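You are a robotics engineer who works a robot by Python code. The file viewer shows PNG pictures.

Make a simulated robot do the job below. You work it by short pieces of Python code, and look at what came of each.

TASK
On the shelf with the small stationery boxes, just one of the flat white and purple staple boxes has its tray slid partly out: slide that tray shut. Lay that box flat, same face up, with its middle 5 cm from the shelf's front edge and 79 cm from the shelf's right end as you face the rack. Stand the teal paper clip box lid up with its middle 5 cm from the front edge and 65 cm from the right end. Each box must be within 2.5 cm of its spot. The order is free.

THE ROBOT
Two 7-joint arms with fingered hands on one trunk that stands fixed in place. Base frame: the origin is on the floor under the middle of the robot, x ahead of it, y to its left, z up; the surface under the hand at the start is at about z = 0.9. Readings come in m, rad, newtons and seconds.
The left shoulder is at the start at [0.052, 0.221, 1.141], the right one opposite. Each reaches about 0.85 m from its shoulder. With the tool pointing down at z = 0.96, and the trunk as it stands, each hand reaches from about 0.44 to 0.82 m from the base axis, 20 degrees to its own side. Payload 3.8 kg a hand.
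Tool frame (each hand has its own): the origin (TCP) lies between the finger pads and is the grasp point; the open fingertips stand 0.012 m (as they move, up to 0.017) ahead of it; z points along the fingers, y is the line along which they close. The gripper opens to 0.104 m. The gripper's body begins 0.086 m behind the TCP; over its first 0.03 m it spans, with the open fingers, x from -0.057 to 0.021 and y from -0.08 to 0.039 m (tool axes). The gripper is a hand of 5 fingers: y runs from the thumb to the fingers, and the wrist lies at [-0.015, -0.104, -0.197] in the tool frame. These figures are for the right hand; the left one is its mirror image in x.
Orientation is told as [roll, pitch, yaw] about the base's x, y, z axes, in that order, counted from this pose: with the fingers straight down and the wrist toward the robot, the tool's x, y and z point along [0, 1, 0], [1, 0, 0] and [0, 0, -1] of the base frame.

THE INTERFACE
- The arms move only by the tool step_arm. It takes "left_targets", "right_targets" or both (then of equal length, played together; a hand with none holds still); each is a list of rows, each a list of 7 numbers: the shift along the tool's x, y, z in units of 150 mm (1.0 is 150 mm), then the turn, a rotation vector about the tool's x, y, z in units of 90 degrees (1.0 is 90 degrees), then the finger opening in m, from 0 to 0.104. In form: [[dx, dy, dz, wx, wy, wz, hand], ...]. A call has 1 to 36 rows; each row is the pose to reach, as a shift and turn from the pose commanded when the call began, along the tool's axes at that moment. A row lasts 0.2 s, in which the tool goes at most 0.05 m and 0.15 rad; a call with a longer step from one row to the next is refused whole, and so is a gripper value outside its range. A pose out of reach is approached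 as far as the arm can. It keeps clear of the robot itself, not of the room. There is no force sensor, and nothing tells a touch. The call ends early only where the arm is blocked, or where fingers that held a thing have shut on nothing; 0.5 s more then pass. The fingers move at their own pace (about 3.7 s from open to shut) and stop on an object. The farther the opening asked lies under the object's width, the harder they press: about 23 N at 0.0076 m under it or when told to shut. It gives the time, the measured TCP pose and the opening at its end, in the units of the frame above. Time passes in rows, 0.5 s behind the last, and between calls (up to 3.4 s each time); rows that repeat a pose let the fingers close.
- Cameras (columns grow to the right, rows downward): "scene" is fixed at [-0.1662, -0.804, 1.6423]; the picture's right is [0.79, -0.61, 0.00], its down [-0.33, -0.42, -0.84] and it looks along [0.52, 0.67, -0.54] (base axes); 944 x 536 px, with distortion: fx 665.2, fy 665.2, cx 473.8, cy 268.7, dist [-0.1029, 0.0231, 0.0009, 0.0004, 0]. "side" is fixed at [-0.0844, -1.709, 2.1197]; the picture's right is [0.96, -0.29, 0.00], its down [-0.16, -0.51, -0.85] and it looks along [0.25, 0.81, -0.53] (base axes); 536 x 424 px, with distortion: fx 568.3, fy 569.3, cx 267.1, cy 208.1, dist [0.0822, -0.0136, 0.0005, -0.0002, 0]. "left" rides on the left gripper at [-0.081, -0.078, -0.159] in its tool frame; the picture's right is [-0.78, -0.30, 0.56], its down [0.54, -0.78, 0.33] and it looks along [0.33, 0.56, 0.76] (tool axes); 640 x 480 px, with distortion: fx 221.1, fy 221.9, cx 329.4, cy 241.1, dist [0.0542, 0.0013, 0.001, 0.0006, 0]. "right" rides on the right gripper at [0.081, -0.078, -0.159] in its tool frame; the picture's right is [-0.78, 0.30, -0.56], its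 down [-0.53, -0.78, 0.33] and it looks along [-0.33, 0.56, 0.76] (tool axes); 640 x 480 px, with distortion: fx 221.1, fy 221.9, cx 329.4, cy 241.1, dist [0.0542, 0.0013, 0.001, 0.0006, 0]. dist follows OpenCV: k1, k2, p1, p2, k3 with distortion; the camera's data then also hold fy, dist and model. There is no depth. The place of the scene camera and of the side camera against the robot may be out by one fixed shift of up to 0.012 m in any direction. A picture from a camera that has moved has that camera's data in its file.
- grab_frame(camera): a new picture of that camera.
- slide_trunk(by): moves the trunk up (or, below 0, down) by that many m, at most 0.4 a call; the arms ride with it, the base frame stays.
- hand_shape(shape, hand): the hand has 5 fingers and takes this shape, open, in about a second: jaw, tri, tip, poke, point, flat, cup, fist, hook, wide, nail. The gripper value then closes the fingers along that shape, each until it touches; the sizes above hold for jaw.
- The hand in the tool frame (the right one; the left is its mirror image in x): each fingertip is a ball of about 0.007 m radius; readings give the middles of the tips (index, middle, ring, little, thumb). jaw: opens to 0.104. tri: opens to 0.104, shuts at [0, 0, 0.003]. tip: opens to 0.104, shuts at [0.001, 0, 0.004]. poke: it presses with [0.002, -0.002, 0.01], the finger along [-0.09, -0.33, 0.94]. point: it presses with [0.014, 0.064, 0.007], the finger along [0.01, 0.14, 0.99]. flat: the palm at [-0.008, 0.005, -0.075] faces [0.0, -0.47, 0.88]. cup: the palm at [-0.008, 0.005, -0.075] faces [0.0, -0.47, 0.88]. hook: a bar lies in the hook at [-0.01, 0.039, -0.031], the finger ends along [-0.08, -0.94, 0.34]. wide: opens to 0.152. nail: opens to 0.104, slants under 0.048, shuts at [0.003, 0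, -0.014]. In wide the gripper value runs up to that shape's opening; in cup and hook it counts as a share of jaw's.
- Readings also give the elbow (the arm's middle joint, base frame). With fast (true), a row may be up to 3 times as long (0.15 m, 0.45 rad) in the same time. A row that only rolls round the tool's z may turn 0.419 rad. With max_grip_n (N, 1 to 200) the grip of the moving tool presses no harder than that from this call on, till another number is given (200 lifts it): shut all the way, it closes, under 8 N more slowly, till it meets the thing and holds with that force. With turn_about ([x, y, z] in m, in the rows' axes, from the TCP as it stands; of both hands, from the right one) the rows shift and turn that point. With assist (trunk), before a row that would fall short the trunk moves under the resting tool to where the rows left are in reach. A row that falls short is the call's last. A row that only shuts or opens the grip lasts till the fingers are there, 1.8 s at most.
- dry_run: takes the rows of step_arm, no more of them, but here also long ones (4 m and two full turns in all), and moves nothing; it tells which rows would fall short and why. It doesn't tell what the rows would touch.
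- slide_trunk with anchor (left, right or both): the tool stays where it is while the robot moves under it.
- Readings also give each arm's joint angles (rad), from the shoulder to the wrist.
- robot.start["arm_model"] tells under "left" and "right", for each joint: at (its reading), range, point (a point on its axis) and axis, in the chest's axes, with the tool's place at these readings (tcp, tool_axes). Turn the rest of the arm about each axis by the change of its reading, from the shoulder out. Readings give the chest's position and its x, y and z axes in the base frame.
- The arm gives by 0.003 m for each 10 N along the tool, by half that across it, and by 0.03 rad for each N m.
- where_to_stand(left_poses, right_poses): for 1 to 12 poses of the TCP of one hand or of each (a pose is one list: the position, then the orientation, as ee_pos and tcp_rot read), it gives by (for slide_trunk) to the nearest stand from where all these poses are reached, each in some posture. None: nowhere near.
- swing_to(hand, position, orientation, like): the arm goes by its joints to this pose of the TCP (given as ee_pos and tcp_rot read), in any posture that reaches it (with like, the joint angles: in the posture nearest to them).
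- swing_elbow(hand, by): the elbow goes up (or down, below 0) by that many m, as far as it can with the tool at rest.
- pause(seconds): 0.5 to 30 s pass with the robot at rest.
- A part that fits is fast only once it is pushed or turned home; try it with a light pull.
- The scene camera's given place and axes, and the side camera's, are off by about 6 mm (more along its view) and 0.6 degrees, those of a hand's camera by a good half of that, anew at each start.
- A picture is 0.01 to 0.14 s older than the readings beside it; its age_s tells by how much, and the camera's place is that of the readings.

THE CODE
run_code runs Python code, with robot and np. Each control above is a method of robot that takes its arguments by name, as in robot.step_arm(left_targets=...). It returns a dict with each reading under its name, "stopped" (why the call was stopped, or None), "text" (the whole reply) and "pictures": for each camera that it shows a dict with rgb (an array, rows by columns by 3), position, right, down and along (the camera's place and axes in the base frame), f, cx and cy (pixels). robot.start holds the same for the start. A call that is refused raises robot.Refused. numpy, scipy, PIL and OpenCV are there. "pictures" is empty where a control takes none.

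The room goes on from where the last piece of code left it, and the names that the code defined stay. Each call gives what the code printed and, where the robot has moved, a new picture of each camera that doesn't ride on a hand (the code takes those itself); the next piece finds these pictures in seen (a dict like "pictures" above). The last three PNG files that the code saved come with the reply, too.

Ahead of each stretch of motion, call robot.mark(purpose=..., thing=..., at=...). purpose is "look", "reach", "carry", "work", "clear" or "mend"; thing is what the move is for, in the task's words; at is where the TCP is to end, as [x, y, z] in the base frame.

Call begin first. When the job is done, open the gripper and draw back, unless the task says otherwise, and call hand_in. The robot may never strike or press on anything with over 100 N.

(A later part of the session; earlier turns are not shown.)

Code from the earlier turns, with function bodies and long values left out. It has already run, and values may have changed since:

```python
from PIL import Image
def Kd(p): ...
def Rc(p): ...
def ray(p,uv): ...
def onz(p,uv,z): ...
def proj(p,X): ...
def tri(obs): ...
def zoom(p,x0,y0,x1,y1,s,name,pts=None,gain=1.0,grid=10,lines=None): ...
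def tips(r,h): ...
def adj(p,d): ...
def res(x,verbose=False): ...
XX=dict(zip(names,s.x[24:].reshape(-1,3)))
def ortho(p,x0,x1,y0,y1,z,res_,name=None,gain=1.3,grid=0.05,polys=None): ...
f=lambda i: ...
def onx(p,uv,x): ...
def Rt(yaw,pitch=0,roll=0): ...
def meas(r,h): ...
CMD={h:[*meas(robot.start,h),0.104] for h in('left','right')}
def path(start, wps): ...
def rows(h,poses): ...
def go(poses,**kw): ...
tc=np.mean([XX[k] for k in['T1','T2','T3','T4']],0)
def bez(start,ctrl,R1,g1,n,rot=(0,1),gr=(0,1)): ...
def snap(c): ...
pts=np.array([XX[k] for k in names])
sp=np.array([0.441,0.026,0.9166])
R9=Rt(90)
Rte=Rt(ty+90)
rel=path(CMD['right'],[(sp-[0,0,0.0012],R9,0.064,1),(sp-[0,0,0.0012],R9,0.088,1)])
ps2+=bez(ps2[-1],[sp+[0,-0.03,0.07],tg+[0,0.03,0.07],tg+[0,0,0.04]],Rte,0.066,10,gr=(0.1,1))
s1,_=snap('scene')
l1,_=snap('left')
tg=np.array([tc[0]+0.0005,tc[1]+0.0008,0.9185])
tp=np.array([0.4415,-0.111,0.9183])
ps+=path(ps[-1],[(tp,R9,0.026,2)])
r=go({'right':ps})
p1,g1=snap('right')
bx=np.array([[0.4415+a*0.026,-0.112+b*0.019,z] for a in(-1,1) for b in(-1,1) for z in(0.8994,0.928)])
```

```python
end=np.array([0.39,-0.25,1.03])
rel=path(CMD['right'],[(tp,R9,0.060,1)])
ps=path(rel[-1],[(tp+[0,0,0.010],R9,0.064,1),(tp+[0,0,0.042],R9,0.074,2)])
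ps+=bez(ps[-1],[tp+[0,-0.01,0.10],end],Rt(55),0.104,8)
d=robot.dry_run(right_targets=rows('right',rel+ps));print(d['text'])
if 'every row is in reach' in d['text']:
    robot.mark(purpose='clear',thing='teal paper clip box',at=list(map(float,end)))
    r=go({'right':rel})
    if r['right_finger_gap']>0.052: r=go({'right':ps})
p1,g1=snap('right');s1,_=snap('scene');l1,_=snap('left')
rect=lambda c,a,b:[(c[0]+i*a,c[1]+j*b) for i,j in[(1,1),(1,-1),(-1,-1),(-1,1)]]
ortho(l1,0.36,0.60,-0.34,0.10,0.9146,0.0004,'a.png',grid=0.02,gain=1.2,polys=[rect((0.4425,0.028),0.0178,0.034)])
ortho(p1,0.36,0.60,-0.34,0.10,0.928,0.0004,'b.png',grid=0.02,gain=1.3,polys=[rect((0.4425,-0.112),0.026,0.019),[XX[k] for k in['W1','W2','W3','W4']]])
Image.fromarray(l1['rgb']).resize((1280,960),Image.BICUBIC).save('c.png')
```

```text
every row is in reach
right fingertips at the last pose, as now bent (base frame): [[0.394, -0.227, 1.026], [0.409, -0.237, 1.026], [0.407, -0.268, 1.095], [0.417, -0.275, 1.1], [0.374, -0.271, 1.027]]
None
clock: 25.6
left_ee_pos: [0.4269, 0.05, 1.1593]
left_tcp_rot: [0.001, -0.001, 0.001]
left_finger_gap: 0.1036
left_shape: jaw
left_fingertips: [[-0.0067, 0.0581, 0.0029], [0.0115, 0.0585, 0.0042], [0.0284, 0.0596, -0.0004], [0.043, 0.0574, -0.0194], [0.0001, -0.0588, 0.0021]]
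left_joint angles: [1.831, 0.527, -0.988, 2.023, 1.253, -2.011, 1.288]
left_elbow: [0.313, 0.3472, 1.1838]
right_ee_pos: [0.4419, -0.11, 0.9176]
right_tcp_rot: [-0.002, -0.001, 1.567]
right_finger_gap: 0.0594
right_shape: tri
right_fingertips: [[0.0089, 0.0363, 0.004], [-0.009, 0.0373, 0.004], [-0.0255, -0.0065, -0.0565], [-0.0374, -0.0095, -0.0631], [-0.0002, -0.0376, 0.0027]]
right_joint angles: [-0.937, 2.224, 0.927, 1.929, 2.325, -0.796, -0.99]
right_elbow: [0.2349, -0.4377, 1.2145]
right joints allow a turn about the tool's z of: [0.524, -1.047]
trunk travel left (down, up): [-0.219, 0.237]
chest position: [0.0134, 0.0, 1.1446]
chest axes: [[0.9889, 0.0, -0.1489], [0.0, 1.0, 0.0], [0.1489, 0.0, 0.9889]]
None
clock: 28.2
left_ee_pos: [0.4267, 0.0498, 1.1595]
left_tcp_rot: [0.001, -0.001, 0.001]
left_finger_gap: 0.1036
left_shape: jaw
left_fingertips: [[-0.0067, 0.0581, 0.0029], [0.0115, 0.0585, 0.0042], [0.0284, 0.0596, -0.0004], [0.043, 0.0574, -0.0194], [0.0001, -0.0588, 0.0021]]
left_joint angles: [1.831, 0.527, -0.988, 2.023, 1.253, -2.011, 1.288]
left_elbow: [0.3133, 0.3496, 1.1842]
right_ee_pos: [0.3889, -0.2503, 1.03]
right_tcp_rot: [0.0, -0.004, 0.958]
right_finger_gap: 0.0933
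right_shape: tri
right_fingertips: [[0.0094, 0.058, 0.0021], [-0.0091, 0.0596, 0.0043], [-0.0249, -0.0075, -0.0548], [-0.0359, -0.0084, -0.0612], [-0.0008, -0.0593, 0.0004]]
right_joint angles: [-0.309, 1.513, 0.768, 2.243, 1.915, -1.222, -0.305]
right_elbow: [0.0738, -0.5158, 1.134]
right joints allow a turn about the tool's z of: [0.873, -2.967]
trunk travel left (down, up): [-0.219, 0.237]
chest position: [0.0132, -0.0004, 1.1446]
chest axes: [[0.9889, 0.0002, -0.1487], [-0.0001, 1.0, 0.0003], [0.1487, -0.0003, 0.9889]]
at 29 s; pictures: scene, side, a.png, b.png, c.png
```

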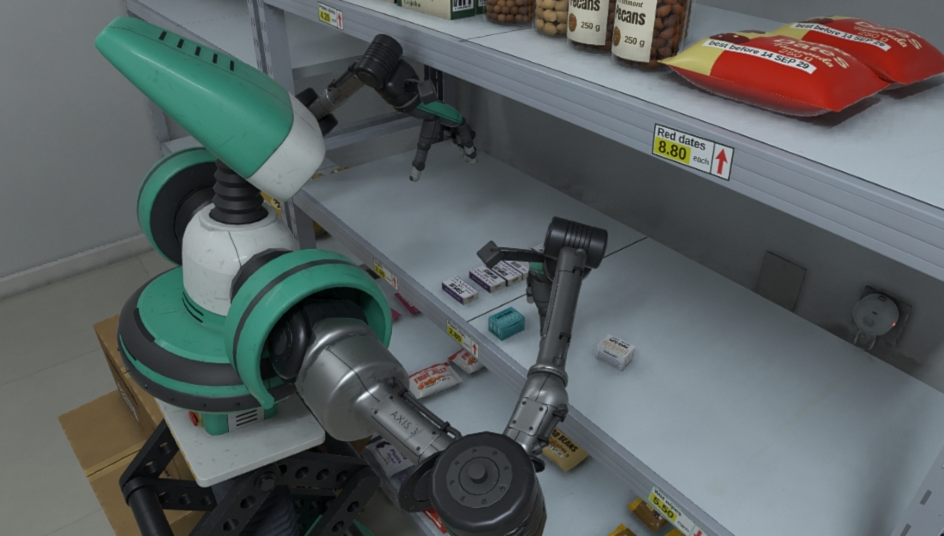

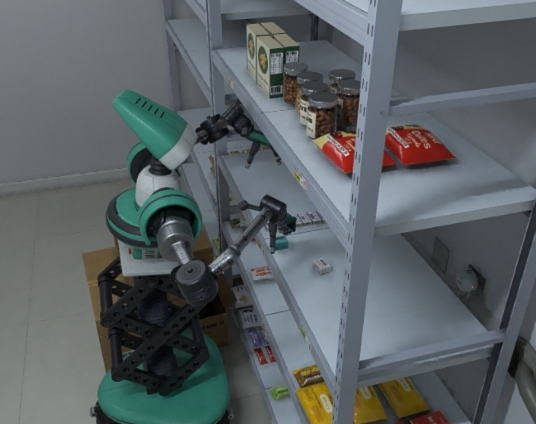

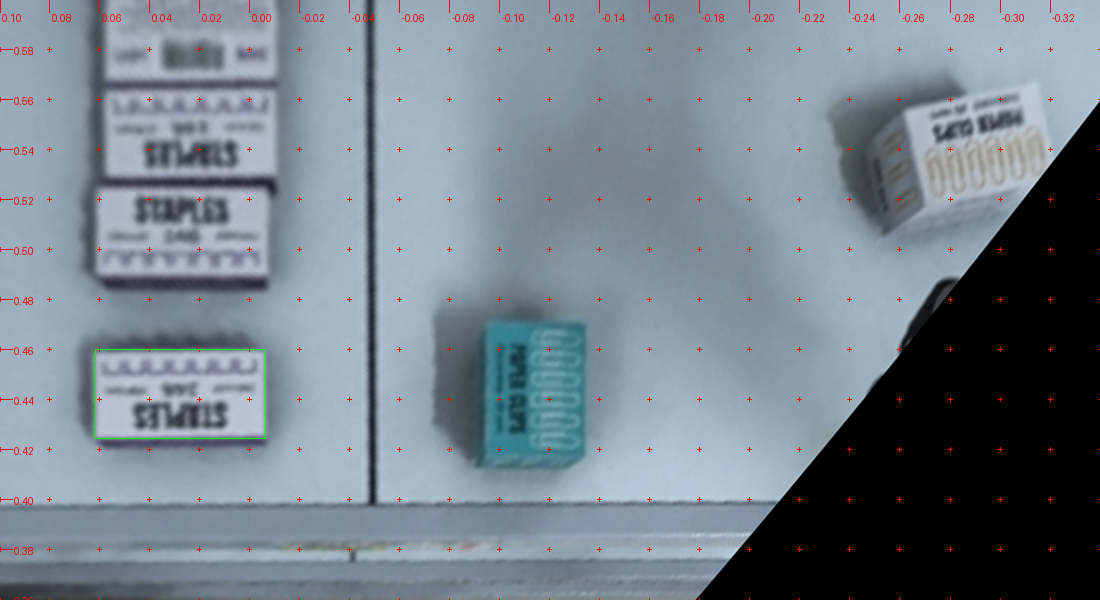

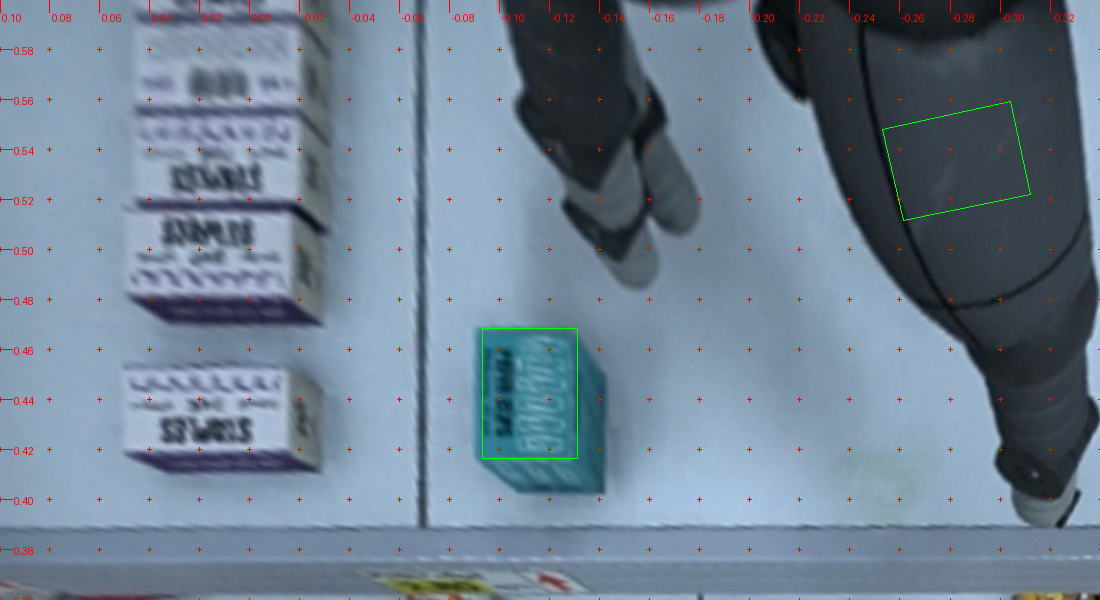

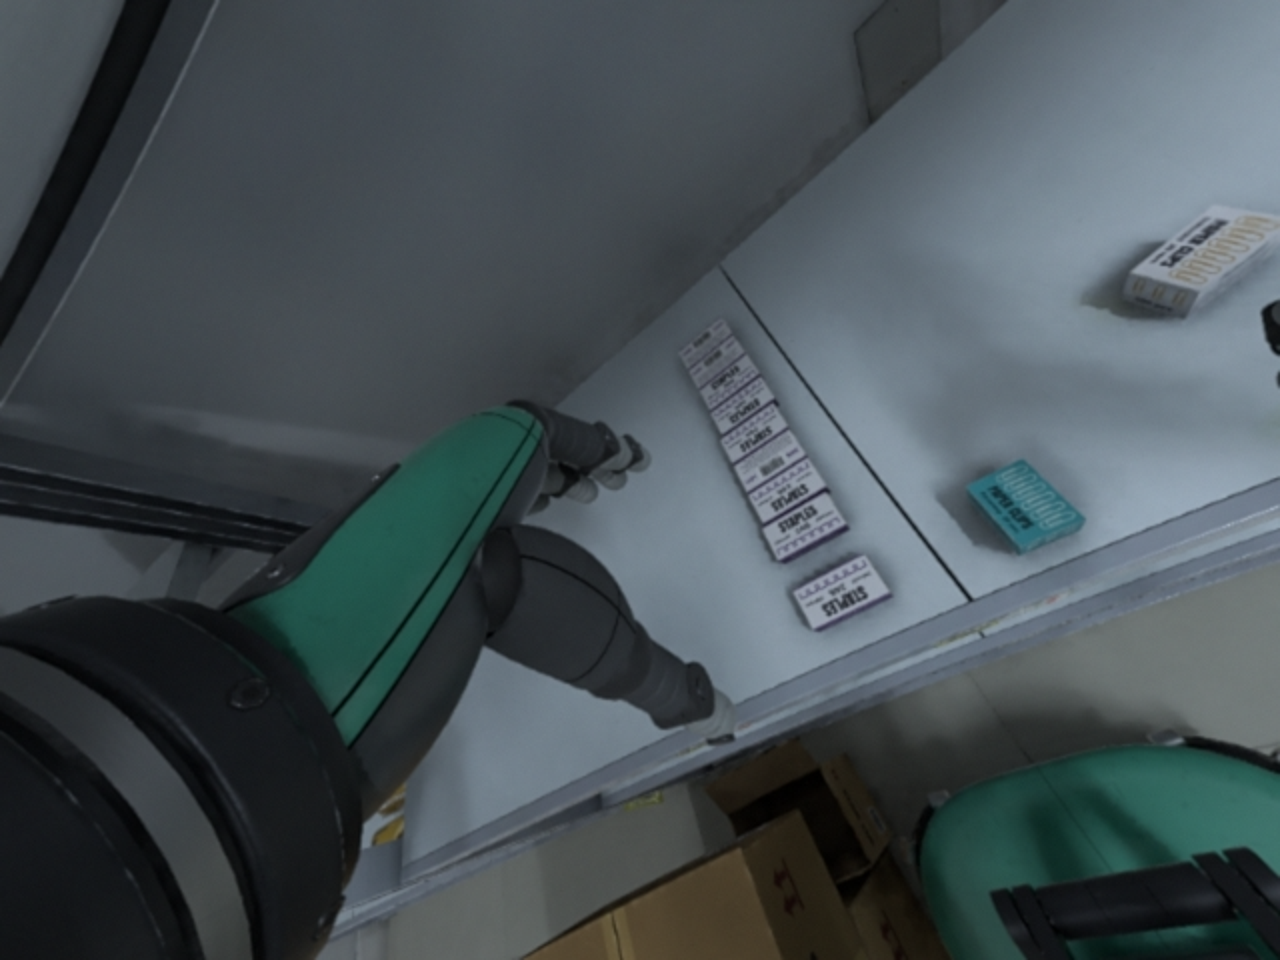

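Request:
hand_in()

```text
Handed in.
```

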